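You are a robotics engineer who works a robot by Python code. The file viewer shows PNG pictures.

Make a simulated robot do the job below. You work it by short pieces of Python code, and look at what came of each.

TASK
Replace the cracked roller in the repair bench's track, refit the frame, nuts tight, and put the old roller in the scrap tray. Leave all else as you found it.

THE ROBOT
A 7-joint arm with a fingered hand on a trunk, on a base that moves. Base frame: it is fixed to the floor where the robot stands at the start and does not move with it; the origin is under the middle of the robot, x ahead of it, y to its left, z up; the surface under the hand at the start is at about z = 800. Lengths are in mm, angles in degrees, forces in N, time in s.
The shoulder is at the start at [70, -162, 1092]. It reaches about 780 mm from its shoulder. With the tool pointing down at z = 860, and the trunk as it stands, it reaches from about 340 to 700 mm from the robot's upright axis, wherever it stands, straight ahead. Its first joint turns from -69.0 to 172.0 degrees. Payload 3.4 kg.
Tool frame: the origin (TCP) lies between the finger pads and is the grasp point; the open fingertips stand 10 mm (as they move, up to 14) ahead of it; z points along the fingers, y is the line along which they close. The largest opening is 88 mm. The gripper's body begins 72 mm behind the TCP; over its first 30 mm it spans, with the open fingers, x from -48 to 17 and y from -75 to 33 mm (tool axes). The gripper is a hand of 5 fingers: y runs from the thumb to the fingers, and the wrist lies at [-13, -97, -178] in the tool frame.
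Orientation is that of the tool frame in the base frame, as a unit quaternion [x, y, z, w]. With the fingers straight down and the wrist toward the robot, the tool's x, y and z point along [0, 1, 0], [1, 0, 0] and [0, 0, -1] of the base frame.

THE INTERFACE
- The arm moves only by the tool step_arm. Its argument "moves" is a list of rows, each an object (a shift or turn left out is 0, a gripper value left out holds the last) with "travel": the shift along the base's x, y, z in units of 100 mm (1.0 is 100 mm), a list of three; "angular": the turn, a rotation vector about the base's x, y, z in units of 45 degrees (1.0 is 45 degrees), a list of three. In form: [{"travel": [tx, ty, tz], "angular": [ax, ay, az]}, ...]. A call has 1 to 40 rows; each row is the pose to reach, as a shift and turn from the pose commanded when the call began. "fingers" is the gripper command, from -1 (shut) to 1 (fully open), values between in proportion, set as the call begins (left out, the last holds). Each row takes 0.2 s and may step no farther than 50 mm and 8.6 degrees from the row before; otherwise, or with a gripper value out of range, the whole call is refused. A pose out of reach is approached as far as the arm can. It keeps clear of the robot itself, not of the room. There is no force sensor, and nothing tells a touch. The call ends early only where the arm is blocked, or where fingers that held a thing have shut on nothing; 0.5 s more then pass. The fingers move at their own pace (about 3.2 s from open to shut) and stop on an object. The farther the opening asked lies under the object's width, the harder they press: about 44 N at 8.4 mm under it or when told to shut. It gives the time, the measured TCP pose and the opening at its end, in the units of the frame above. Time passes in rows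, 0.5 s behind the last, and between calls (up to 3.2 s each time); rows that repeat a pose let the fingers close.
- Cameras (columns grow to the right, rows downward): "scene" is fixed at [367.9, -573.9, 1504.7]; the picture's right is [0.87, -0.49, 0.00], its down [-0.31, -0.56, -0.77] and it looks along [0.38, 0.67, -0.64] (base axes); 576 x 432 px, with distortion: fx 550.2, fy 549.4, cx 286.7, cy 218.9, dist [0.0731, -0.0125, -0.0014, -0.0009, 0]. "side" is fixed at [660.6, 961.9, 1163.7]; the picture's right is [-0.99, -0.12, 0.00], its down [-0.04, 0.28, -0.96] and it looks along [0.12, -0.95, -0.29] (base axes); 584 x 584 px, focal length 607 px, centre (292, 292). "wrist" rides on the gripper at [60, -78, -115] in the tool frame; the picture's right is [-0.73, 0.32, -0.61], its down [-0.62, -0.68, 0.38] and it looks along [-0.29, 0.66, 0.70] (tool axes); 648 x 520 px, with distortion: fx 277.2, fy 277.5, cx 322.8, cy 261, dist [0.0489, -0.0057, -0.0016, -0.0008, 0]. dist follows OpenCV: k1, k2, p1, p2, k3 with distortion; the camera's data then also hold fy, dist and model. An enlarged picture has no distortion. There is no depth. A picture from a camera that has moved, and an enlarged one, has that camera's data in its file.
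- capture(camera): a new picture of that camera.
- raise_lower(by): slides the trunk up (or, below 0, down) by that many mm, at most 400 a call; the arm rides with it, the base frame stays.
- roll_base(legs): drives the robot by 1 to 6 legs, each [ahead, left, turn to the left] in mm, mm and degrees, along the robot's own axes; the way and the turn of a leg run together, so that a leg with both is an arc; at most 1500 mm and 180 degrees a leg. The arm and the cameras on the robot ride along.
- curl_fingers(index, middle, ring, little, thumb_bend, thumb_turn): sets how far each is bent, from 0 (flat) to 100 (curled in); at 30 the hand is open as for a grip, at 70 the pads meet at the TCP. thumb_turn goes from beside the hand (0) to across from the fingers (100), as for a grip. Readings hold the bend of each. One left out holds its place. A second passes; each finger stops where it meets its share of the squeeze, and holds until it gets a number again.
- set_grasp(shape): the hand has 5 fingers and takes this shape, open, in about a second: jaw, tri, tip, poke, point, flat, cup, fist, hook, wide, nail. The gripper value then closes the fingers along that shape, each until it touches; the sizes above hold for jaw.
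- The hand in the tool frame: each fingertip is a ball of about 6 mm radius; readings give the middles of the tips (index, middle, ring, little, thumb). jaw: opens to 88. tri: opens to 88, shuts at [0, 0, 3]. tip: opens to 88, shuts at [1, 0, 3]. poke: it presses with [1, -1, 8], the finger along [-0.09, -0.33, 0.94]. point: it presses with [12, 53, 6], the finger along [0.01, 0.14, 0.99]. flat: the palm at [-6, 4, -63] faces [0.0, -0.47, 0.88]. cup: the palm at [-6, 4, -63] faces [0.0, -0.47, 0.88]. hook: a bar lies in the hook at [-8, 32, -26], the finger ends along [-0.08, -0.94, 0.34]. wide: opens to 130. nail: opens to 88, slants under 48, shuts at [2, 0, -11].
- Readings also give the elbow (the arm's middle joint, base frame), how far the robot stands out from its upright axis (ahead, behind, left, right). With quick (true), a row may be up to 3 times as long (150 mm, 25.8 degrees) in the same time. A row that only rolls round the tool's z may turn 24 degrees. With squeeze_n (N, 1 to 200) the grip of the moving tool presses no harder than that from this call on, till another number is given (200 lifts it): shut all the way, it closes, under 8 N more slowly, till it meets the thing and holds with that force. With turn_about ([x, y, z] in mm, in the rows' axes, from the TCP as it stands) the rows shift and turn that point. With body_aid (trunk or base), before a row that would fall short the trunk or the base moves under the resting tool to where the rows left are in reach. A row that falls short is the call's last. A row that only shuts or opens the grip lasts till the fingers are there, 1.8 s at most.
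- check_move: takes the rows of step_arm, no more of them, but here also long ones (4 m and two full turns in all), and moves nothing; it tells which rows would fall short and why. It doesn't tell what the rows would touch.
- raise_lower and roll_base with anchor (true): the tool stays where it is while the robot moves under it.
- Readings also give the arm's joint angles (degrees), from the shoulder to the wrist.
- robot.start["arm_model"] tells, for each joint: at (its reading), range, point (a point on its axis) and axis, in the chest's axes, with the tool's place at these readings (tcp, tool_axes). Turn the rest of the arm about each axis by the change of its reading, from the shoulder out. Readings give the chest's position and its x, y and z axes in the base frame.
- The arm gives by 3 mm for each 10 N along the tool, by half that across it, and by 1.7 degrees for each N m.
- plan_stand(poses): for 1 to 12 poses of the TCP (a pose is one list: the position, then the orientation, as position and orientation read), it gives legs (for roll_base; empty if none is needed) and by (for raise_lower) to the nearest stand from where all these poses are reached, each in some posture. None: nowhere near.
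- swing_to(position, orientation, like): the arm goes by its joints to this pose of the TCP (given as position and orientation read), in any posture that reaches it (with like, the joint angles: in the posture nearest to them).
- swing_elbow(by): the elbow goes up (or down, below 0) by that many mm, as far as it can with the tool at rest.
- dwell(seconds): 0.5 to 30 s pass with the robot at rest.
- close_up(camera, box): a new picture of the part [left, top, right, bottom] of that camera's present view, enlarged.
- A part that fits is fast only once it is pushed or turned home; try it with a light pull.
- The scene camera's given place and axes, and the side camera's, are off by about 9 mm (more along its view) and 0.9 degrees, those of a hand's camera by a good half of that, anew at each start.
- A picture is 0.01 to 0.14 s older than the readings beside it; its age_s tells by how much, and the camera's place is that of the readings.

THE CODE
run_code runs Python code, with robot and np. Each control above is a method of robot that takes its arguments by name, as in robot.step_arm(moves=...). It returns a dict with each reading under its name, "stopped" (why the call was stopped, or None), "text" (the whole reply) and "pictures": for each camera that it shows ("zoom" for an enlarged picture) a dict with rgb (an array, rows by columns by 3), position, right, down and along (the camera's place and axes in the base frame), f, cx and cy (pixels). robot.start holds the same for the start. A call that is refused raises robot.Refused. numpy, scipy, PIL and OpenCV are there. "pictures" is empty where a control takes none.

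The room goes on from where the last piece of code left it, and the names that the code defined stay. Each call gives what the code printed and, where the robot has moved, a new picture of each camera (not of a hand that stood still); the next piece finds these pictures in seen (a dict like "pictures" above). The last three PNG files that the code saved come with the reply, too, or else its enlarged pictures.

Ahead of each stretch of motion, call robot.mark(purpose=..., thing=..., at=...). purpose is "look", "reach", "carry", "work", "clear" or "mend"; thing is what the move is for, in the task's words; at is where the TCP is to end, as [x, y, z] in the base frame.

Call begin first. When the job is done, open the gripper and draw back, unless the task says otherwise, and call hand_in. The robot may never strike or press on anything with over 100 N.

Request:
begin()

```text
The code runs in /workdir/runs/start0.
t: 0.0
position: [548.1, 2.1, 1069.6]
orientation: [0.707, 0.707, 0.0, -0.001]
finger_gap: 87.7
shape: jaw
bend: [30.0, 30.0, 30.0, 30.0, 30.0, 97.0]
fingertips: [[5.0, 48.9, 1.8], [-9.0, 49.6, 2.7], [-23.4, 50.2, 0.5], [-36.2, 48.5, -15.8], [-0.3, -50.1, 0.0]]
joint angles: [117.2, 21.0, -96.8, 92.1, -99.7, 80.1, -107.5]
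elbow: [336.8, -244.5, 1223.2]
trunk travel left (down, up): [-578.0, 362.0]
robot x, y, heading: [-0.8, 2.6, -0.2]
stands out: [612.0, 261.0, 261.0, 310.0]
chest position: [0.2, -1.1, 1091.3]
chest axes: [[1.0, 0.0, -0.001], [0.0, 1.0, 0.0011], [0.001, -0.0011, 1.0]]
at 0 s; pictures: scene, wrist, side
```

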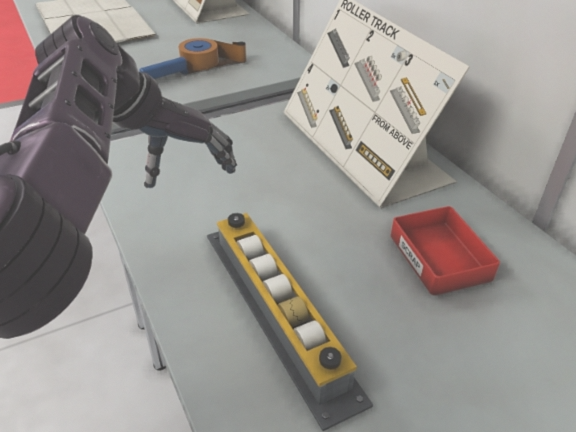

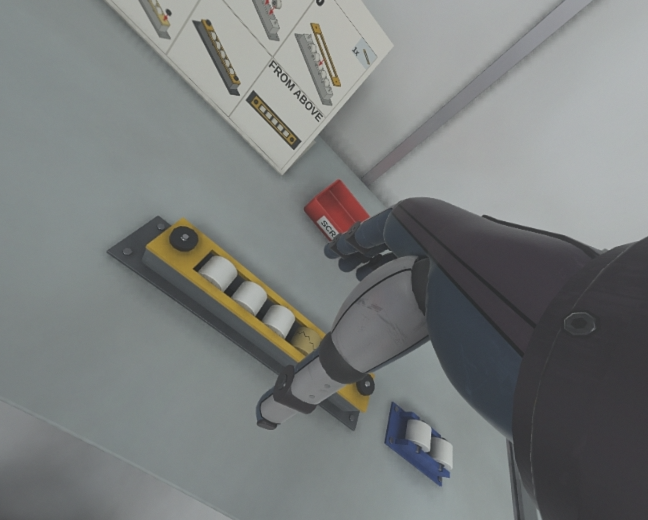

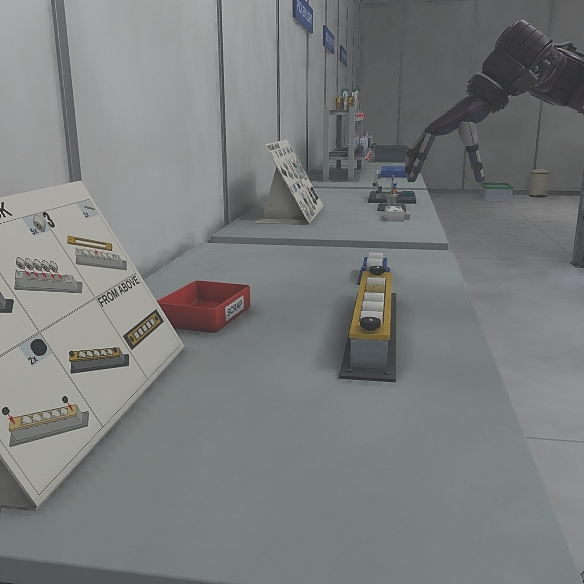

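```python
print(robot.start.keys())
print(robot.start['arm_model'])
for k,v in robot.start['pictures'].items():
    print(k,{a:b for a,b in v.items() if a!='rgb'})
from PIL import Image
def cu(cam,box,name=None):
    r=robot.close_up(camera=cam,box=box)
    p=r['pictures']['zoom']
    if name: Image.fromarray(p['rgb']).save(name)
    return p
z1=cu('scene',[280,0,480,210],'a.png')
z2=cu('scene',[190,195,390,432],'b.png')
z3=cu('side',[0,170,200,510],'c.png')
print({a:b for a,b in z1.items() if a!='rgb'},z1['rgb'].shape)
```

```text
dict_keys(['stopped', 'text', 't', 'position', 'orientation', 'finger_gap', 'shape', 'bend', 'fingertips', 'joint angles', 'elbow', 'trunk travel left (down, up)', 'robot x, y, heading', 'stands out', 'chest position', 'chest axes', 'pictures', 'arm_model'])
{'at': [117.15, 21.02, -96.84, 92.13, -99.72, 80.11, -107.55], 'range': [[-66.0, 170.0], [-23.0, 147.0], [-147.0, 147.0], [2.0, 144.0], [-164.0, 164.0], [-81.0, 81.0], [-172.0, 172.0]], 'point': [[68.9, -94.0, 0.2], [68.9, -160.5, 0.2], [145.8, -193.7, 39.8], [336.0, -244.8, 133.8], [388.4, -175.5, 149.4], [448.8, -8.7, 156.5], [482.0, -8.8, 112.6]], 'axis': [[0.0, -1.0, 0.0011], [0.4572, -0.0009, -0.8893], [0.8301, -0.3583, 0.4272], [-0.416, 0.1121, 0.9024], [0.3402, 0.9395, 0.0402], [-0.761, 0.3001, -0.5751], [0.6026, -0.0012, -0.798]], 'slides': [False, False, False, False, False, False, False], 'tcp': [545.9, 3.6, -21.2], 'tool_axes': [[-0.0005, 1.0, -0.0018], [1.0, 0.0005, 0.001], [0.001, -0.0018, -1.0]]}
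scene {'position': array([ 367.9, -573.9, 1504.7]), 'right': array([ 0.872 , -0.4895,  0.    ]), 'down': array([-0.3117, -0.5552, -0.7711]), 'along': array([ 0.3775,  0.6724, -0.6367]), 'f': 550.2, 'cx': 286.7, 'cy': 218.9, 'fy': 549.4, 'dist': array([ 0.0731, -0.0125, -0.0014, -0.0009,  0.    ]), 'model': 'radial', 'age_s': 0.035}
wrist {'position': array([ 469.6,   61.5, 1183.7]), 'right': array([ 0.3232, -0.7255,  0.6076]), 'down': array([-0.6815, -0.6239, -0.3826]), 'along': array([ 0.6566, -0.2904, -0.6961]), 'f': 277.2, 'cx': 322.8, 'cy': 261.0, 'fy': 277.5, 'dist': array([ 0.0489, -0.0057, -0.0016, -0.0008,  0.    ]), 'model': 'radial', 'age_s': 0.029}
side {'position': array([ 660.6,  961.9, 1163.7]), 'right': array([-0.9924, -0.1233,  0.    ]), 'down': array([-0.0354,  0.2846, -0.958 ]), 'along': array([ 0.1182, -0.9507, -0.2867]), 'f': 607.3, 'cx': 292.0, 'cy': 292.0, 'age_s': 0.043}
{'position': array([ 367.9, -573.9, 1504.7]), 'right': array([ 0.872 , -0.4895,  0.    ]), 'down': array([-0.3117, -0.5552, -0.7711]), 'along': array([ 0.3775,  0.6724, -0.6367]), 'f': 1152.5, 'cx': 94.1, 'cy': 453.4, 'age_s': 0.035} (435, 576, 3)
at 0 s; pictures: a.png, b.png, c.png
```

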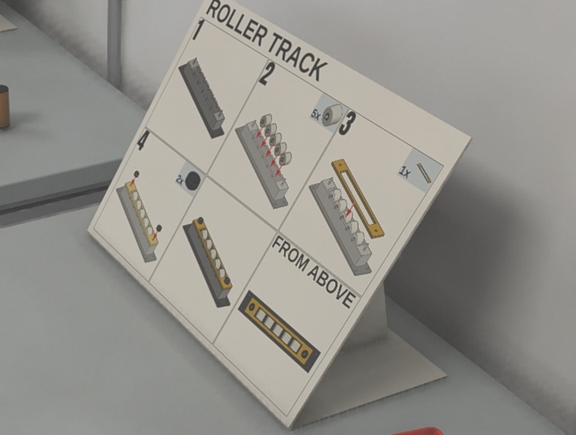

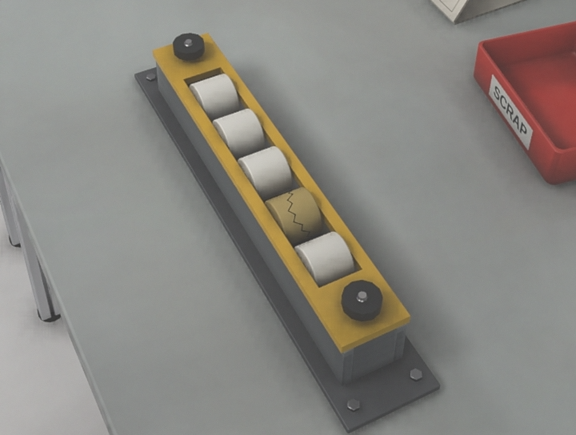

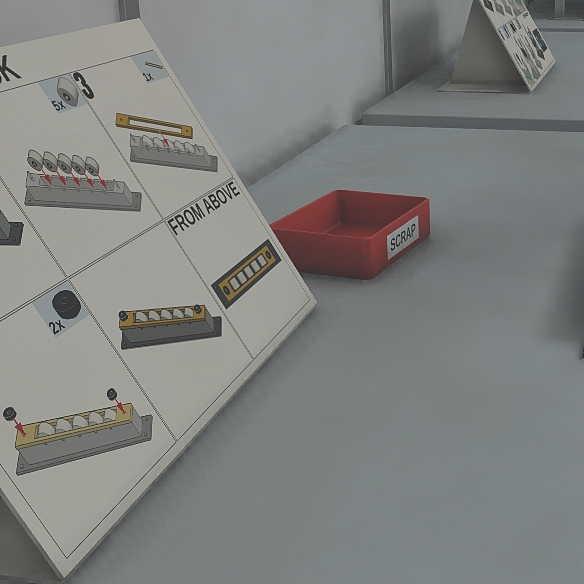

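```python
z4=cu('scene',[282,310,378,406],'a.png')
z5=cu('side',[320,245,420,390],'b.png')
z6=cu('wrist',[365,385,475,495],'c.png')
```

```text
at 0 s; pictures: a.png, b.png, c.png
```

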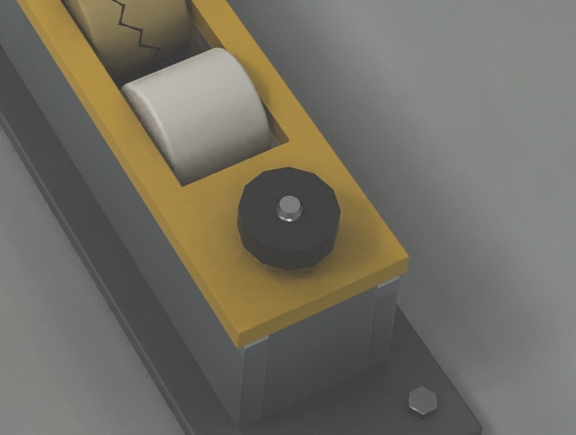

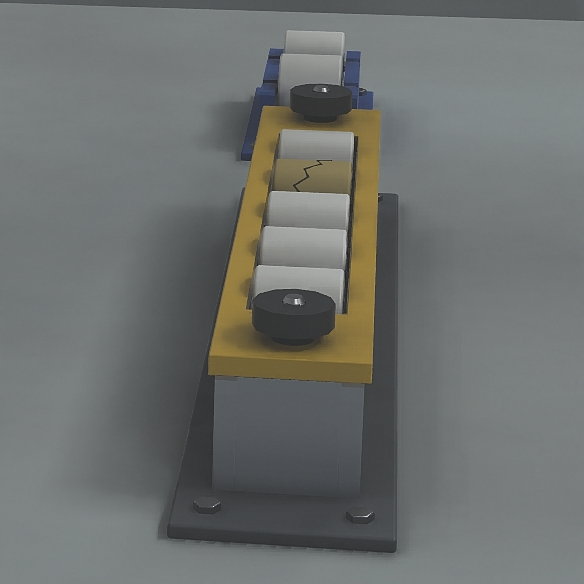

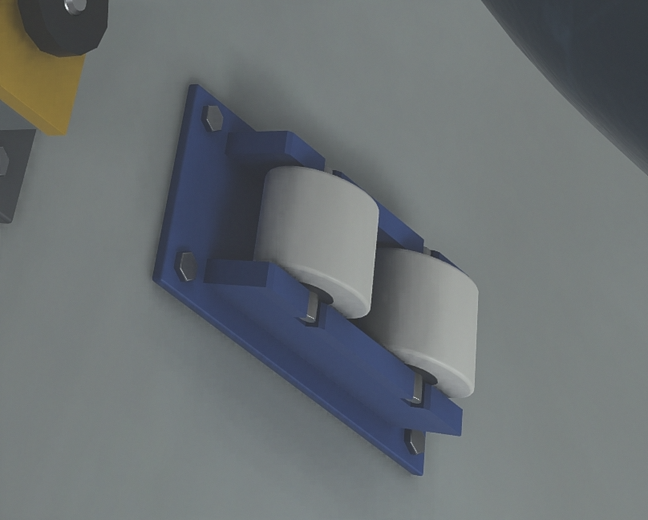

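```python
z7=cu('side',[5,205,135,305],'a.png')
z8=cu('wrist',[100,195,260,325],'b.png')
z9=cu('scene',[195,195,291,267],'c.png')
```

```text
at 0 s; pictures: a.png, b.png, c.png
```

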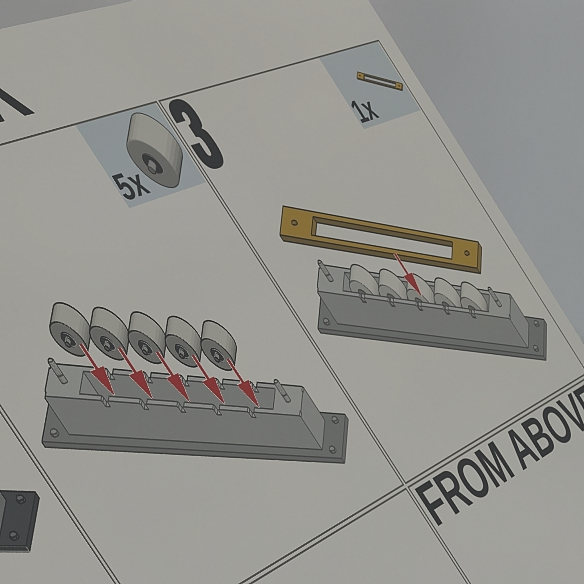

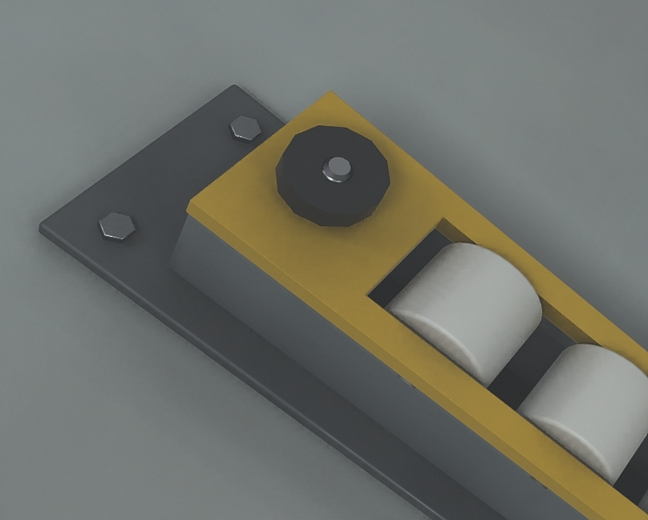

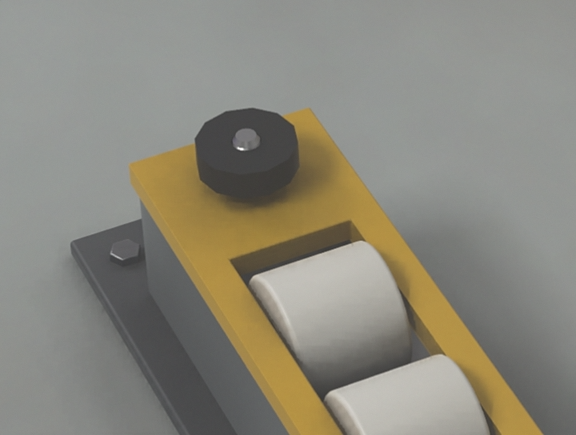

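```python
import cv2
from scipy.spatial.transform import Rotation as Rot
from scipy.optimize import least_squares
def ray(p,u,v):
    if 'dist' in p:
        K=np.array([[p['f'],0,p['cx']],[0,p['fy'],p['cy']],[0,0,1]])
        x,y=cv2.undistortPoints(np.array([[[u,v]]],float),K,np.array(p['dist']))[0,0]
    else:
        x,y=(u-p['cx'])/p['f'],(v-p['cy'])/p['f']
    d=np.array(p['along'])+x*np.array(p['right'])+y*np.array(p['down'])
    return np.array(p['position'],float),d/np.linalg.norm(d)
def tri(*obs):
    A=np.zeros((3,3));b=np.zeros(3);rs=[]
    for p,u,v in obs:
        o,d=ray(p,u,v);M=np.eye(3)-np.outer(d,d);A+=M;b+=M@o;rs.append((o,M))
    X=np.linalg.solve(A,b)
    return X.round(1),[round(float(np.linalg.norm(M@(X-o))),1) for o,M in rs]
def onz(p,u,v,z):
    o,d=ray(p,u,v);return (o+d*(z-o[2])/d[2]).round(1)
def proj(p,X):
    d=np.array(X,float)-p['position'];z=d@p['along'];x=d@p['right']/z;y=d@p['down']/z
    if 'dist' in p:
        k1,k2,p1,p2,k3=p['dist'];r2=x*x+y*y;s=1+k1*r2+k2*r2*r2+k3*r2**3
        x,y=x*s+2*p1*x*y+p2*(r2+2*x*x),y*s+p1*(r2+2*y*y)+2*p2*x*y
    return np.array([p['cx']+p['f']*x,p['cy']+p.get('fy',p['f'])*y])
print('studA',tri((z9,246,137),(z5,293,299),(z8,339,167)))
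print('studB',tri((z4,289,206),(z5,321,89),(z6,78,3)))
print('cA-',tri((z9,130,164),(z5,372,364),(z8,190,201)))
print('cA+',tri((z9,309,108),(z5,209,357),(z8,331,92)))
print('cB-',tri((z4,239,333),(z5,382,111),(z6,66,133)))
print('cB+',tri((z4,408,256),(z5,263,106)))
print('plateA-',tri((z9,72,242),(z5,396,541),(z8,40,226)))
print('plateA+',tri((z5,168,527),(z8,235,85)))
z10=cu('wrist',[290,320,400,440],'a.png')
z11=cu('side',[340,245,410,295],'b.png')
z12=cu('scene',[380,195,510,305],'c.png')
```

```text
studA (array([651.5, 111.3, 879.4]), [15.6, 9.2, 12.8])
studB (array([ 638.3, -204.6,  877.1]), [9.9, 7.8, 8.7])
cA- (array([623.6, 134.1, 864. ]), [15.6, 9.2, 13.1])
cA+ (array([681. , 131.4, 863.1]), [16.7, 9.3, 13.8])
cB- (array([ 608.9, -224.6,  861.6]), [8.8, 7.9, 7.5])
cB+ (array([ 670.9, -220. ,  858.3]), [6.4, 6.4])
plateA- (array([614.5, 167.3, 811.3]), [16.1, 9.2, 14.3])
plateA+ (array([693.8, 152.5, 796.4]), [1.7, 1.7])
at 0 s; pictures: a.png, b.png, c.png
```

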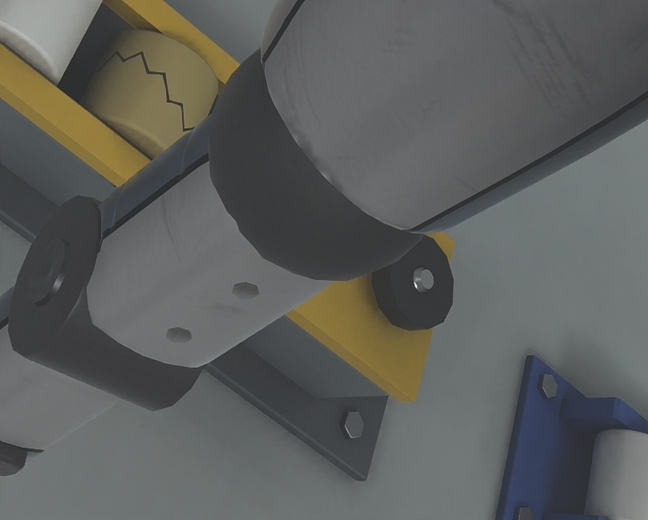

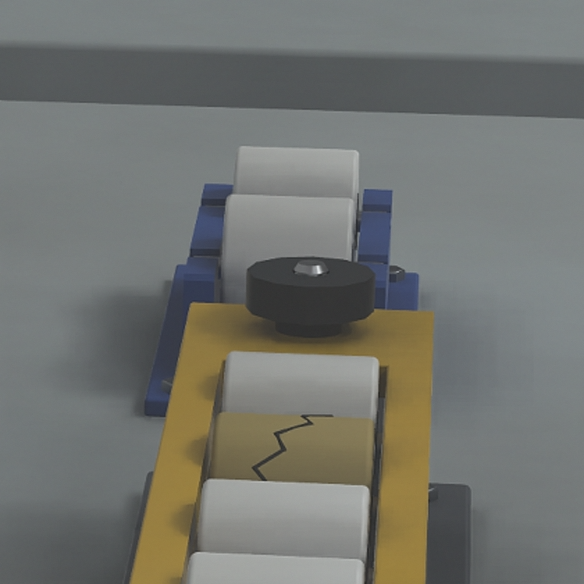

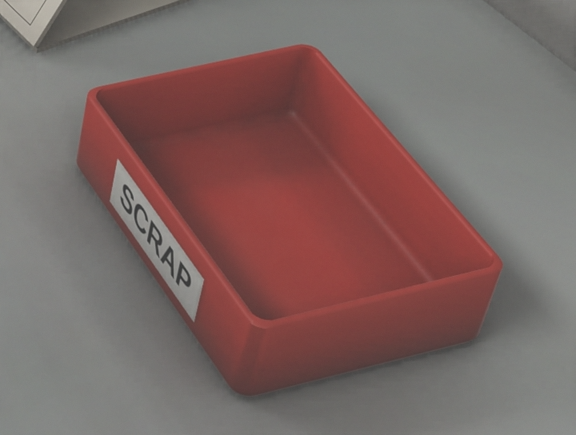

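```python
z13=cu('scene',[135,120,245,200],'a.png')
z14=cu('side',[395,110,495,200],'b.png')
z15=cu('wrist',[240,220,420,440],'c.png')
```

```text
at 0 s; pictures: a.png, b.png, c.png
```

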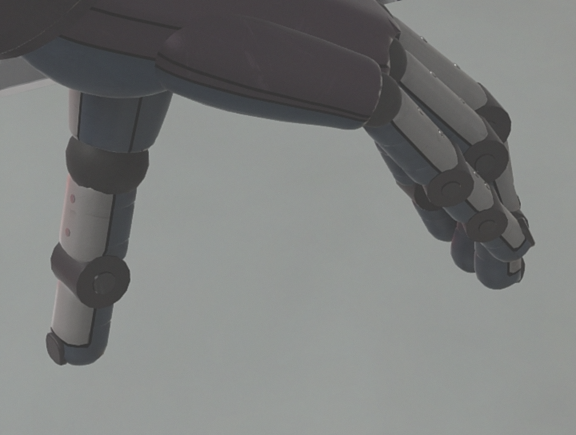

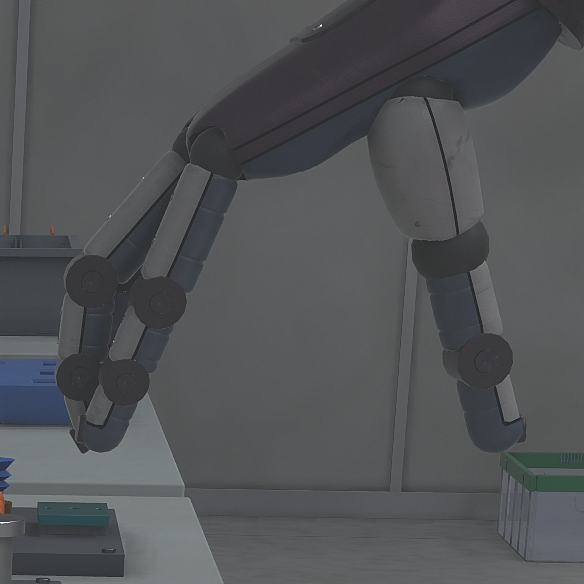

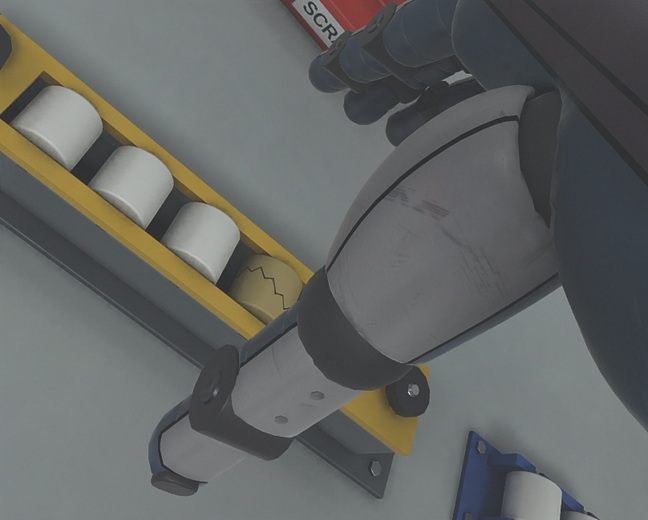

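```python
S=robot.start
def pose(r): return np.array(r['position'],float),Rot.from_quat(r['orientation'])
P0,R0=pose(S)
tips=[P0+R0.apply(t) for t in S['fingertips']]
for nm,z in (('scene',z13),('side',z14),('wrist',z15)):
    print(nm,z['f'],[proj(z,t).round(0) for t in tips], [round(6*z['f']/np.linalg.norm(t-z['position'])) for t in tips])
w=S['pictures']['wrist']
print(R0.inv().apply(w['position']-P0),R0.inv().apply(w['right']),R0.inv().apply(w['down']),R0.inv().apply(w['along']))
z16=cu('wrist',[260,130,380,250],'a.png')
z17=cu('side',[150,265,260,365],'b.png')
z18=cu('scene',[290,360,386,432],'c.png')
```

```text
scene 2901.8 [array([470., 308.]), array([495., 338.]), array([520., 359.]), array([532., 335.]), array([110., 427.])] [23, 23, 24, 24, 24]
side 3546.4 [array([ 90., 413.]), array([ 84., 411.]), array([ 79., 398.]), array([ 85., 332.]), array([476., 409.])] [22, 22, 21, 21, 22]
wrist 664.4 [array([344.,  66.]), array([378.,  98.]), array([419., 125.]), array([494., 138.]), array([210., 452.])] [22, 21, 21, 21, 30]
[  59.56124804  -78.66124804 -113.90472242] [-0.72463955  0.32233955 -0.60908209] [-0.62444122 -0.68095878  0.38268071] [-0.29138363  0.65758363  0.69475915]
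at 0 s; pictures: a.png, b.png, c.png
```

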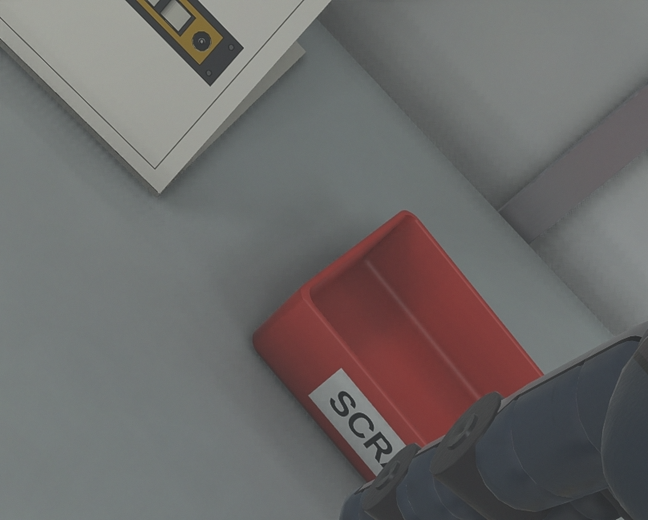

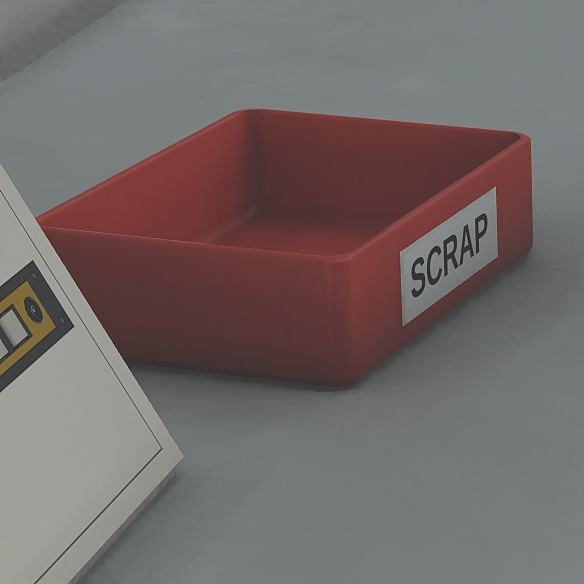

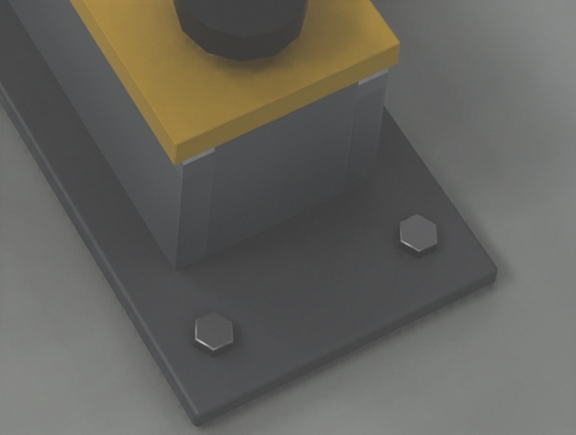

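```python
OBS=[]  # (cam,pic,name,u,v,sigma px)
def ob(cam,p,name,u,v,s=2.0): OBS.append((cam,{k:x for k,x in p.items() if k!='rgb'},name,u,v,s))
for n,l in {
'sA':[('scene',z9,246,137),('side',z5,293,298),('wrist',z8,339,167)],
'sB':[('scene',z4,289,206),('side',z11,311,262),('wrist',z10,424,279)],
'cA-':[('scene',z9,130,164),('side',z5,372,364),('wrist',z8,190,201)],
'cA+':[('scene',z9,309,108),('side',z5,209,357),('wrist',z8,331,92)],
'cB-':[('scene',z4,239,333),('side',z11,434,311),('wrist',z10,416,401)],
'cB+':[('scene',z4,408,256),('side',z11,189,303)],
'wA-':[('scene',z9,230,260),('wrist',z8,367,295)],
'wA+':[('scene',z9,352,221),('wrist',z8,443,218)],
'wB-':[('scene',z4,182,186),('side',z11,387,367)],
'wB+':[('scene',z4,290,141)],
'bA-':[('scene',z9,124,249),('side',z5,360,513),('wrist',z8,117,225)],
'bA+':[('side',z5,207,502),('wrist',z8,245,127)],
'bB-':[('scene',z18,214,330),('wrist',z10,354,424)],
'bB+':[('scene',z18,418,233)],
'l1':[('scene',z12,117,159),('side',z17,400,252),('wrist',z16,342,368)],
'l2':[('scene',z12,110,203),('side',z17,402,326),('wrist',z16,309,395)],
'l3':[('scene',z12,204,279),('side',z17,496,186)],
'l4':[('scene',z12,194,322),('side',z17,497,256)],
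'sh':[('scene',z12,35,47),('side',z17,183,457),('wrist',z16,160,193)],
}.items():
    for c,p,u,v in l: ob(c,p,n,u,v)
KNOWN={'th0':(tips[4],0.7),'ix0':(tips[0],0.7),'md0':(tips[1],0.7)}
ob('scene',z13,'th0',82,340,5);ob('side',z14,'th0',492,427,4);ob('wrist',z15,'th0',183,457,6)
ob('side',z14,'ix0',104,428,4);ob('wrist',z15,'ix0',330,73,4);ob('wrist',z15,'md0',364,104,4)
SAMEZ=[['sA','sB'],['cA-','cA+','cB-','cB+','wA-','wA+','wB-','wB+'],['bA-','bA+','bB-','bB+'],['l1','l3'],['l2','l4']]
CAMS=['scene','side','wrist']
CORR={c:np.zeros(6) for c in CAMS}
def fix(cam,p,c=None):
    c=CORR[cam] if c is None else c
    M=np.array([p['right'],p['down'],p['along']]).T
    M2=M@Rot.from_rotvec(np.radians(c[3:])).as_matrix()
    q=dict(p);q['position']=np.array(p['position'])+M@c[:3];q['right'],q['down'],q['along']=M2.T
    return q
PT={}
def BA(verbose=True):
    names=sorted({o[2] for o in OBS})
    x0=[CORR[c] for c in CAMS]
    for n in names:
        if n in PT: x0.append(PT[n]);continue
        if n in KNOWN: x0.append(KNOWN[n][0]);continue
        l=[(fix(o[0],o[1]),o[3],o[4]) for o in OBS if o[2]==n]
        x0.append(tri(*l)[0] if len(l)>1 else onz(*l[0],840))
    x0=np.concatenate(x0)
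    def res(x):
        cs={c:x[6*i:6*i+6] for i,c in enumerate(CAMS)}
        ps={n:x[18+3*i:21+3*i] for i,n in enumerate(names)}
        r=[]
        for c,p,n,u,v,s in OBS: r+=list((proj(fix(c,p,cs[c]),ps[n])-[u,v])/s)
        for c in CAMS:
            k=0.55 if c=='wrist' else 1
            r+=list(cs[c]/(k*np.array([5,5,9,.55,.55,.55])))
        for n,(X,s) in KNOWN.items():
            if n in ps: r+=list((ps[n]-X)/s)
        for g in SAMEZ:
            zs=np.array([ps[n][2] for n in g if n in ps]);r+=list((zs-zs.mean())/0.2)
        return np.array(r)
    sol=least_squares(res,x0,loss='soft_l1',f_scale=2)
    x=sol.x;cov=np.linalg.pinv(sol.jac.T@sol.jac);sd=np.sqrt(np.diag(cov))
    for i,c in enumerate(CAMS): CORR[c]=x[6*i:6*i+6]
    for i,n in enumerate(names): PT[n]=x[18+3*i:21+3*i]
    if verbose:
        for i,c in enumerate(CAMS): print(c,CORR[c].round(2),sd[6*i:6*i+6].round(2))
        for i,n in enumerate(names): print(n,PT[n].round(1),sd[18+3*i:21+3*i].round(1))
    r=res(x)
    for i,o in enumerate(OBS):
        if np.abs(r[2*i:2*i+2]).max()>1.8: print('resid',o[0],o[2],(r[2*i:2*i+2]*o[5]).round(1))
BA()
```

```text
scene [ 1.74  8.72  2.13 -1.03  0.34  0.06] [3.12 3.33 5.49 0.23 0.21 0.22]
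side [-2.15 -2.23  7.16  0.22 -0.03  0.08] [3.46 2.03 6.59 0.11 0.2  0.21]
wrist [ 3.86 -0.91 -4.43  0.35 -0.04  0.  ] [1.05 1.06 1.58 0.24 0.24 0.16]
bA+ [682.7 139.9 807.2] [1.6 1.9 2.1]
bA- [628.5 142.3 807.2] [1.4 1.8 2.1]
bB+ [ 665.9 -262.7  807.2] [2.  2.6 2.1]
bB- [ 611.6 -260.   807.2] [1.7 2.6 2.1]
cA+ [683.7 121.4 856.3] [1.5 1.7 1.8]
cA- [626.1 124.2 856.4] [1.3 1.6 1.8]
cB+ [ 669.1 -243.4  856.3] [1.8 2.5 1.8]
cB- [ 610.7 -241.4  856.4] [1.5 2.4 1.8]
ix0 [ 597.1    7.2 1067.9] [0.6 0.6 0.6]
l1 [907.3 -45.4 833.7] [2.9 2.2 2.3]
l2 [907.5 -45.8 807.4] [2.9 2.2 2.5]
l3 [ 891.1 -124.   833.8] [2.8 2.5 2.3]
l4 [ 891.3 -124.   807.4] [2.9 2.5 2.5]
md0 [ 597.8   -6.8 1066.9] [0.7 0.6 0.7]
sA [654.1 101.2 872.5] [1.3 1.5 1.7]
sB [ 640.7 -220.3  872.6] [1.6 2.3 1.7]
sh [949.7  66.8 802.3] [3.1 2.3 2.6]
th0 [ 497.8    1.9 1069.3] [0.6 0.6 0.7]
wA+ [671.9  70.  856.3] [1.5 1.5 1.8]
wA- [634.1  71.8 856.3] [1.3 1.4 1.8]
wB+ [ 661.1 -191.1  856.3] [1.8 2.2 1.8]
wB- [ 623.1 -188.9  856.3] [1.5 2.2 1.8]
at 0 s; pictures: none, as the robot has not moved
```

```python
sc=fix('scene',S['pictures']['scene']);sd_=fix('side',S['pictures']['side']);wr=fix('wrist',S['pictures']['wrist'])
print('edge',onz(sd_,450,250,800),onz(sd_,575,580,800),onz(sc,105,210,800),onz(sc,192,430,800),onz(wr,0,397,800),onz(wr,230,517,800))
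print('leg',onz(sc,158,368,0),onz(sc,141,329,0))
f12=fix('scene',z12);f17=fix('side',z17)
print('tray',tri((f12,90,92),(f17,342,259)),tri((f12,262,326),(f17,528,137)),tri((f12,500,264),(f17,247,110)),onz(f12,310,45,842))
f6=fix('wrist',z6);f11=fix('side',z11);f5=fix('side',z5);f4=fix('scene',z4);f8=fix('wrist',z8);f9=fix('scene',z9)
print('rack plate',[onz(f6,*uv,804) for uv in [(193,85),(155,279),(423,474)]])
print('rack bolts',[onz(f6,*uv,807) for uv in [(213,118),(187,266),(417,441)]])
for z in (835,840,845): print('axle',z,onz(f6,312,320,z),onz(f6,416,402,z), 'wall',onz(f6,270,263,z),onz(f6,289,132,z),onz(f6,461,435,z), onz(f11,392,190,z),onz(f11,203,184,z))
d=np.linalg.norm(PT['sB']-f11['position']);print('nut dia',(375-246)*d/f11['f'], 'mm/px',d/f11['f'])
d=(PT['sA']-f8['position'])@f8['along'];print('nut dia',(391-276)*d/f8['f'])
AM=S['arm_model'];q0=np.array(AM['at']);AX=np.array(AM['axis']);AX/=np.linalg.norm(AX,axis=1)[:,None];PP=np.array(AM['point']);RNG=np.array(AM['range'])
T0=np.array(AM['tcp']);TA=np.array(AM['tool_axes']).T
def fk(q):
    R=np.eye(3);t=np.zeros(3);ax=[];pp=[]
    for i in range(7):
        a=R@AX[i];p=R@PP[i]+t;ax.append(a);pp.append(p)
        Ri=Rot.from_rotvec(a*np.radians(q[i]-q0[i])).as_matrix()
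        R=Ri@R;t=Ri@(t-p)+p
    return R@T0+t,R@TA,np.array(ax),np.array(pp)
print(fk(np.zeros(7))[3].round(0),fk(np.zeros(7))[2].round(2))
```

```text
edge [ 434.1 -727.   800. ] [486.6 523.2 800. ] [473.7 326.5 800. ] [ 447.5 -186.7  800. ] [465.9 116.3 800. ] [ 453.6 -131.8  800. ]
leg [524.2 508.8   0. ] [526.3 683.6   0. ]
tray (array([918.2,  -9.8, 842.5]), [0.2, 0.2]) (array([ 887.3, -162.3,  841.9]), [0.9, 0.9]) (array([ 999.1, -184.7,  842.4]), [0.8, 0.8]) [1031.4  -33.2  842. ]
rack plate [array([ 677.9, -346.5,  804. ]), array([ 609. , -343.1,  804. ]), array([ 603.8, -498. ,  804. ])]
rack bolts [array([ 670.1, -356.5,  807. ]), array([ 617.9, -354.4,  807. ]), array([ 611.7, -489.2,  807. ])]
axle 835 [ 615.7 -387.9  835. ] [ 612.5 -447.4  835. ] wall [ 623.9 -363.5  835. ] [ 668.8 -365.8  835. ] [ 611.9 -474.3  835. ] [ 614.3 -461.2  835. ] [ 667.5 -462.5  835. ]
axle 840 [ 613.6 -381.5  840. ] [ 610.5 -440.3  840. ] wall [ 621.7 -357.5  840. ] [ 666.  -359.8  840. ] [ 609.8 -466.8  840. ] [ 615.  -439.7  840. ] [ 667.4 -440.9  840. ]
axle 845 [ 611.6 -375.2  845. ] [ 608.5 -433.1  845. ] wall [ 619.5 -351.5  845. ] [ 663.2 -353.8  845. ] [ 607.8 -459.3  845. ] [ 615.8 -418.2  845. ] [ 667.4 -419.4  845. ]
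nut dia 30.830505736920532 mm/px 0.23899616850325997
nut dia 34.12265474886213
[[  69.  -94.    0.]
 [  69. -160.    0.]
 [  69. -161.  -92.]
 [  98. -161. -309.]
 [  69. -161. -392.]
 [  70. -161. -570.]
 [  70. -161. -625.]] [[ 0. -1.  0.]
 [-1.  0. -0.]
 [ 0. -0. -1.]
 [-0. -1.  0.]
 [ 0. -0. -1.]
 [-0. -1.  0.]
 [ 0. -0. -1.]]
at 0 s; pictures: none, as the robot has not moved
```

```python
RD=Rot.from_matrix(np.array([[0,1,0],[1,0,0],[0,0,-1]]).T)
def Ryaw(a): return Rot.from_euler('z',a,degrees=True)*RD
def rotm(a,th):
    K=np.array([[0,-a[2],a[1]],[a[2],0,-a[0]],[-a[1],a[0],0]]);return np.eye(3)+np.sin(th)*K+(1-np.cos(th))*K@K
def fk(q):
    R=np.eye(3);t=np.zeros(3);ax=[];pp=[]
    for i in range(7):
        a=R@AX[i];p=R@PP[i]+t;ax.append(a);pp.append(p)
        Ri=rotm(a,np.radians(q[i]-q0[i]))
        R=Ri@R;t=Ri@(t-p)+p
    return R@T0+t,R@TA,np.array(ax),np.array(pp)
def ik(p,R,q,n=40):
    q=q.copy();Rm=R.as_matrix()
    for it in range(n):
        t,Rc,ax,pp=fk(q)
        e=np.r_[p-t,200*Rot.from_matrix(Rm@Rc.T).as_rotvec()]
        if np.linalg.norm(e)<0.5: return q,True
        J=np.r_[np.cross(ax,t-pp).T,200*ax.T]
        free=np.ones(7,bool)
        for k in range(3):
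            Jf=J*free
            dq=np.degrees(Jf.T@np.linalg.solve(Jf@Jf.T+100*np.eye(6),e))
            bad=((q+dq>RNG[:,1])&(q>=RNG[:,1]-1e-6))|((q+dq<RNG[:,0])&(q<=RNG[:,0]+1e-6))
            if not bad.any(): break
            free&=~bad
        dq*=min(1,15/np.abs(dq).max())
        q=np.clip(q+dq,RNG[:,0],RNG[:,1])
    return q,False
def yawrange(X,ch,y0=30):
    p=np.array(X)-ch
    q,ok=ik(p,Ryaw(y0),q0,100)
    if not ok: return None
    out=[]
    for s in (-1,1):
        qq=q.copy();a=y0
        while abs(a)<300:
            q2,ok=ik(p,Ryaw(a+10*s),qq)
            if not ok: break
            qq=q2;a+=10*s
        out.append(a)
    return out
for bx in (100,170,240):
  for by in (0,100):
    for h in (0,120,240):
        ch=np.array([bx,by,1091+h])
        print(bx,by,h,yawrange([654,101,868],ch),yawrange([641,-220,868],ch),yawrange([641,-390,850],ch,0))
```

```text
100 0 0 [-50, 50] [-90, 30] [-100, 0]
100 0 120 [-50, 50] [-110, 30] [-120, 0]
100 0 240 [-30, 40] [-110, 70] [-90, 20]
100 100 0 [-70, 50] None None
100 100 120 [-80, 50] None None
100 100 240 [-60, 60] [-100, 50] None
170 0 0 [-60, 70] [-100, 30] [-90, 10]
170 0 120 [-60, 80] [-140, 40] [-140, 10]
170 0 240 [-50, 70] [0, 70] [-130, 60]
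170 100 0 [-90, 60] None None
170 100 120 [-100, 70] None None
170 100 240 [-90, 80] [-150, 60] [-110, 10]
240 0 0 [-60, 80] [-110, 40] [-50, 10]
240 0 120 [-50, 100] [-300, 50] [-170, 10]
240 0 240 [-50, 90] [10, 70] [-20, 70]
240 100 0 [-130, 70] None None
240 100 120 [-300, 80] None None
240 100 240 None [-10, 60] [-140, 40]
at 0 s; pictures: none, as the robot has not moved
```

```python
def ik2(p,R,q,n=60,gain=1.0):
    # with null-space push away from limits
    q=q.copy();Rm=R.as_matrix();mid=RNG.mean(1);hw=(RNG[:,1]-RNG[:,0])/2
    def res(q_):
        t,Rc,ax,pp=fk(q_)
        return np.r_[p-t,200*Rot.from_matrix(Rm@Rc.T).as_rotvec(),0.5*((q_-mid)/hw)**5,0.004*(q_-q)]
    def jac(q_):
        t,Rc,ax,pp=fk(q_)
        return np.r_[-np.radians(np.r_[np.cross(ax,t-pp).T,200*ax.T]),np.diag(2.5*((q_-mid)/hw)**4/hw),0.004*np.eye(7)]
    s=least_squares(res,np.clip(q,RNG[:,0]+.01,RNG[:,1]-.01),jac,bounds=(RNG[:,0],RNG[:,1]),max_nfev=n)
    return s.x,np.linalg.norm(s.fun[:6])<1
def yawrange(X,ch,y0=-20,show=False):
    p=np.array(X)-ch
    q,ok=ik2(p,Ryaw(y0),q0,200)
    if not ok: return None
    out=[]
    for s in (-1,1):
        qq=q.copy();a=y0
        while abs(a)<300:
            q2,ok=ik2(p,Ryaw(a+10*s),qq,30)
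            if show: print(a+10*s,q2.round(0),ok,(fk(q2)[3][3]+ch).round(0))
            if not ok: break
            qq=q2;a+=10*s
        out.append(a)
    return out
import time;t=time.time()
for bx in (170,230):
  for by in (0,80):
    for h in (100,180,260,330):
        ch=np.array([bx,by,1091+h])
        print(bx,by,h,yawrange([654,101,868],ch),yawrange([641,-220,868],ch),yawrange([641,-390,850],ch))
print(time.time()-t)
print(robot.plan_stand(poses=[[654,101,868,*Ryaw(60).as_quat()],[654,101,868,*Ryaw(-60).as_quat()],[641,-220,868,*Ryaw(40).as_quat()],[641,-220,868,*Ryaw(-120).as_quat()],[641,-390,850,*Ryaw(0).as_quat()],[945,-100,850,*Ryaw(0).as_quat()]])['text'])
```

```text
170 0 100 [-60, 70] [-140, 40] [-140, 10]
170 0 180 [-50, 80] [-160, 50] [-150, 40]
170 0 260 [-50, 70] None [-120, 50]
170 0 330 [-20, 60] None [-20, 20]
170 80 100 [-90, 60] [-130, 20] [-140, -10]
170 80 180 [-90, 80] [-150, 30] [-130, -10]
170 80 260 [-80, 80] None [-100, 20]
170 80 330 [-50, 10] None None
230 0 100 [-60, 100] [-300, 40] [-150, 10]
230 0 180 [-50, 90] None [-180, 30]
230 0 260 [-50, 90] None [-20, 80]
230 0 330 [-40, 20] None [-20, 40]
230 80 100 [-300, 80] [-300, 30] [-150, 0]
230 80 180 [-130, 90] [-300, 30] [-160, 70]
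230 80 260 [-110, 10] None [-140, 40]
230 80 330 [-80, 0] None [-30, 0]
7.533030271530151
legs: [[300.0, 75.0, 0.0]]
by: 0.0
at 0 s; pictures: scene, wrist, side
```

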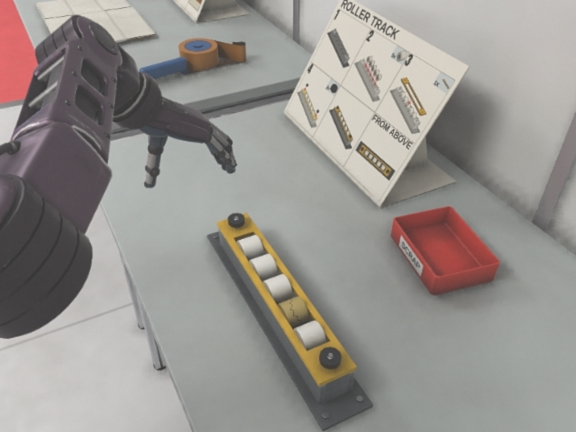

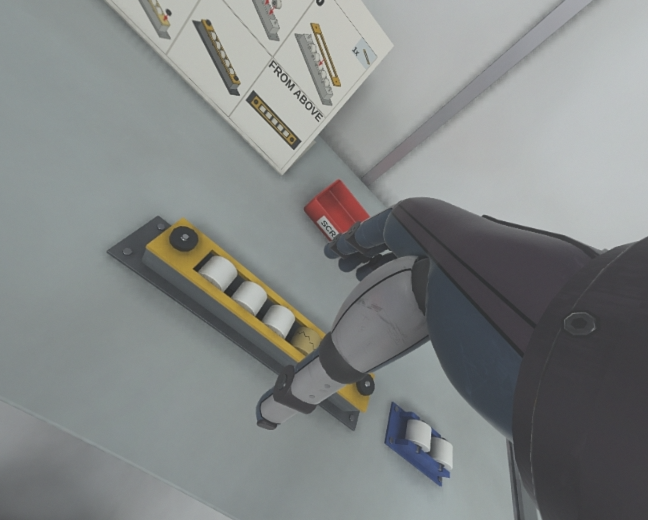

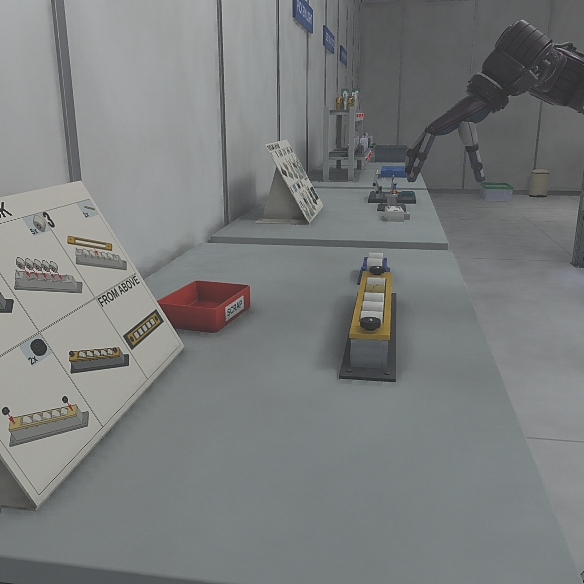

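```python
robot.mark(purpose='reach',thing='left nut of the frame',at=[654,101,868])
r=robot.raise_lower(by=130,anchor=True);print(r['text'])
r=robot.roll_base(legs=[[190,0,0]]);print(r['text'])
r=robot.set_grasp(shape='tri');print(r['text'])
```

```text
t: 2.6
position: [548.2, 2.2, 1069.1]
orientation: [0.707, 0.707, 0.0, -0.001]
finger_gap: 87.7
shape: jaw
bend: [30.0, 30.0, 30.0, 30.0, 30.0, 97.0]
fingertips: [[5.0, 48.9, 1.8], [-9.0, 49.6, 2.7], [-23.4, 50.2, 0.5], [-36.2, 48.5, -15.8], [-0.3, -50.1, 0.0]]
joint angles: [105.4, 22.0, -104.9, 100.4, -114.9, 72.3, -95.0]
elbow: [359.5, -251.0, 1291.6]
trunk travel left (down, up): [-708.0, 232.0]
robot x, y, heading: [-0.8, 2.6, -0.2]
stands out: [612.0, 261.0, 261.0, 316.0]
chest position: [0.9, -1.2, 1219.0]
chest axes: [[1.0, 0.0, -0.0011], [0.0, 1.0, 0.0011], [0.0011, -0.0011, 1.0]]
t: 4.6
position: [735.7, -1.9, 1068.7]
orientation: [0.709, 0.706, 0.0, -0.002]
finger_gap: 87.7
shape: jaw
bend: [30.0, 30.0, 30.0, 30.0, 30.0, 97.0]
fingertips: [[5.0, 48.9, 1.8], [-9.0, 49.6, 2.7], [-23.4, 50.2, 0.5], [-36.2, 48.5, -15.8], [-0.3, -50.1, 0.0]]
joint angles: [105.4, 22.0, -104.9, 100.4, -114.9, 72.2, -95.1]
elbow: [541.2, -255.1, 1288.6]
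trunk travel left (down, up): [-706.0, 234.0]
robot x, y, heading: [185.7, -0.0, -0.5]
stands out: [613.0, 261.0, 261.0, 316.0]
chest position: [187.6, -0.8, 1220.3]
chest axes: [[1.0, -0.0054, -0.002], [0.0054, 1.0, 0.0011], [0.002, -0.0011, 1.0]]
t: 5.5
position: [734.5, -1.5, 1068.5]
orientation: [0.709, 0.706, 0.0, -0.001]
finger_gap: 86.6
shape: tri
bend: [31.0, 30.0, 92.0, 92.0, 30.0, 97.0]
fingertips: [[7.2, 49.4, 1.8], [-7.2, 50.6, 3.1], [-21.2, -7.2, -41.8], [-30.8, -7.9, -47.5], [-0.3, -50.1, 0.0]]
joint angles: [105.4, 22.1, -104.9, 100.4, -114.9, 72.3, -95.0]
elbow: [541.2, -255.1, 1288.6]
trunk travel left (down, up): [-706.0, 234.0]
robot x, y, heading: [185.7, -0.0, -0.5]
stands out: [612.0, 261.0, 261.0, 316.0]
chest position: [187.6, -2.3, 1218.6]
chest axes: [[1.0, -0.0055, -0.001], [0.0055, 1.0, 0.0011], [0.001, -0.0011, 1.0]]
at 6 s; pictures: scene, wrist, side
```

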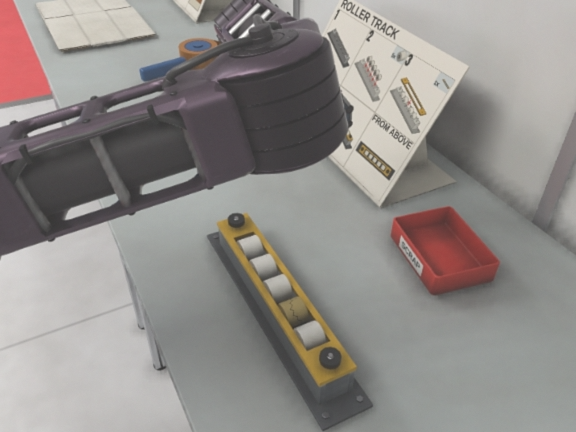

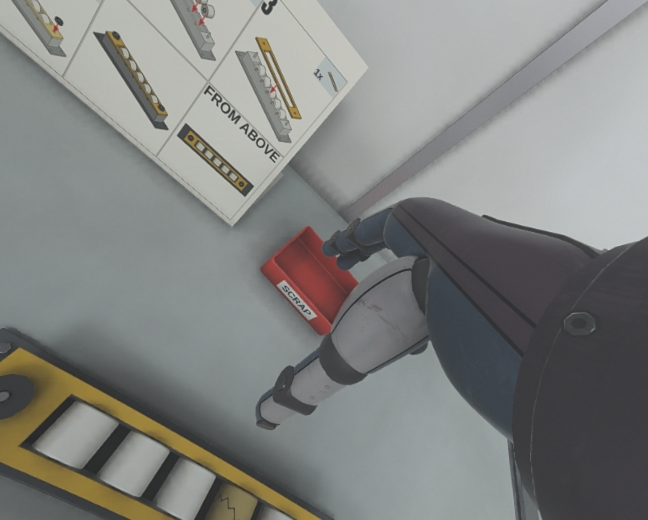

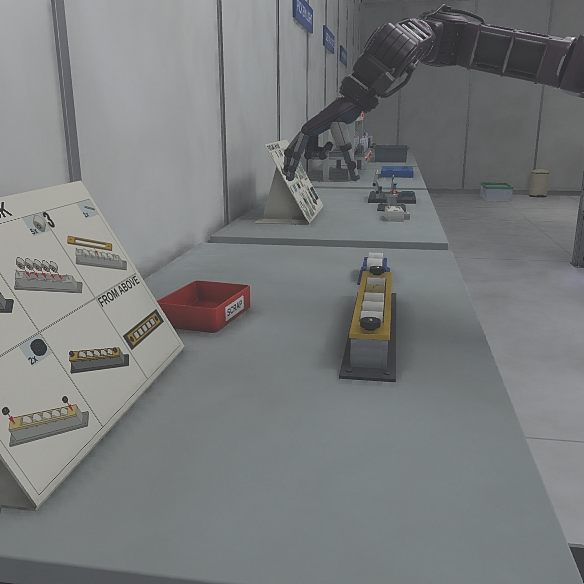

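```python
CP,CR=pose(r)   # commanded pose estimate
LOG=[]
def row(p,R): return {'travel':list(map(float,(np.array(p)-CP)/100)),'angular':list(map(float,np.degrees((R*CR.inv()).as_rotvec())/45))}
def chk(poses):
    return robot.check_move(moves=[row(p,R) for p,R in poses])['text']
A=np.array([654,101,870.]);B=np.array([641,-220,870.])
print(chk([(A+[0,0,40],Ryaw(-50))]+[(A,Ryaw(a)) for a in range(-50,111,20)]))
print(chk([(A+[0,0,40],Ryaw(-50))]+[(A,Ryaw(a)) for a in range(-50,-111,-10)]))
print(chk([(B+[0,0,40],Ryaw(-50))]+[(B,Ryaw(a)) for a in range(-50,-171,-20)]))
print(chk([(B+[0,0,40],Ryaw(-50))]+[(B,Ryaw(a)) for a in range(-50,71,10)]))
z20=cu('wrist',[215,205,345,335],'a.png')
z21=cu('wrist',[0,325,150,475],'b.png')
z22=cu('side',[272,110,372,200],'c.png')
r1=r
```

```text
would fall short: row 10 (row 10: joint 3, 5 at its end (1 is at the shoulder); short by 2.0 mm and 17.0 degrees; another posture of the arm reaches the last pose; with body_aid the robot looks for a place from which the rows are in reach)
fingertips at the last pose, as now bent (base frame): [[630.0, 145.0, 869.0], [643.0, 151.0, 868.0], [675.0, 102.0, 913.0], [685.0, 105.0, 918.0], [670.0, 55.0, 870.0]]
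would fall short: row 4, 5, 6, 7, 8 (row 4: joint 2, 6 at its end (1 is at the shoulder); short by 1.0 mm and 9.0 degrees; no clear posture reaches the last pose from here; it does with the base 71.0 mm ahead and 71.0 to the left; it does with the tool turned by [14.0, -5.0, 0.0] degrees about the base axes; with body_aid the robot looks for a place from which the rows are in reach)
fingertips at the last pose, as now bent (base frame): [[643.0, 53.0, 869.0], [629.0, 57.0, 868.0], [636.0, 115.0, 913.0], [627.0, 120.0, 918.0], [670.0, 149.0, 870.0]]
every row is in reach
fingertips at the last pose, as now bent (base frame): [[593.0, -235.0, 869.0], [590.0, -221.0, 868.0], [643.0, -198.0, 913.0], [643.0, -188.0, 918.0], [689.0, -211.0, 870.0]]
would fall short: row 12, 13, 14 (row 12: joint 3, 7 at its end (1 is at the shoulder); short by 2.0 mm and 3.0 degrees; another posture of the arm reaches the last pose; with body_aid the robot looks for a place from which the rows are in reach)
fingertips at the last pose, as now bent (base frame): [[650.0, -171.0, 869.0], [664.0, -175.0, 868.0], [657.0, -233.0, 913.0], [666.0, -238.0, 918.0], [623.0, -266.0, 870.0]]
at 6 s; pictures: scene, wrist, side, a.png, b.png, c.png
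```

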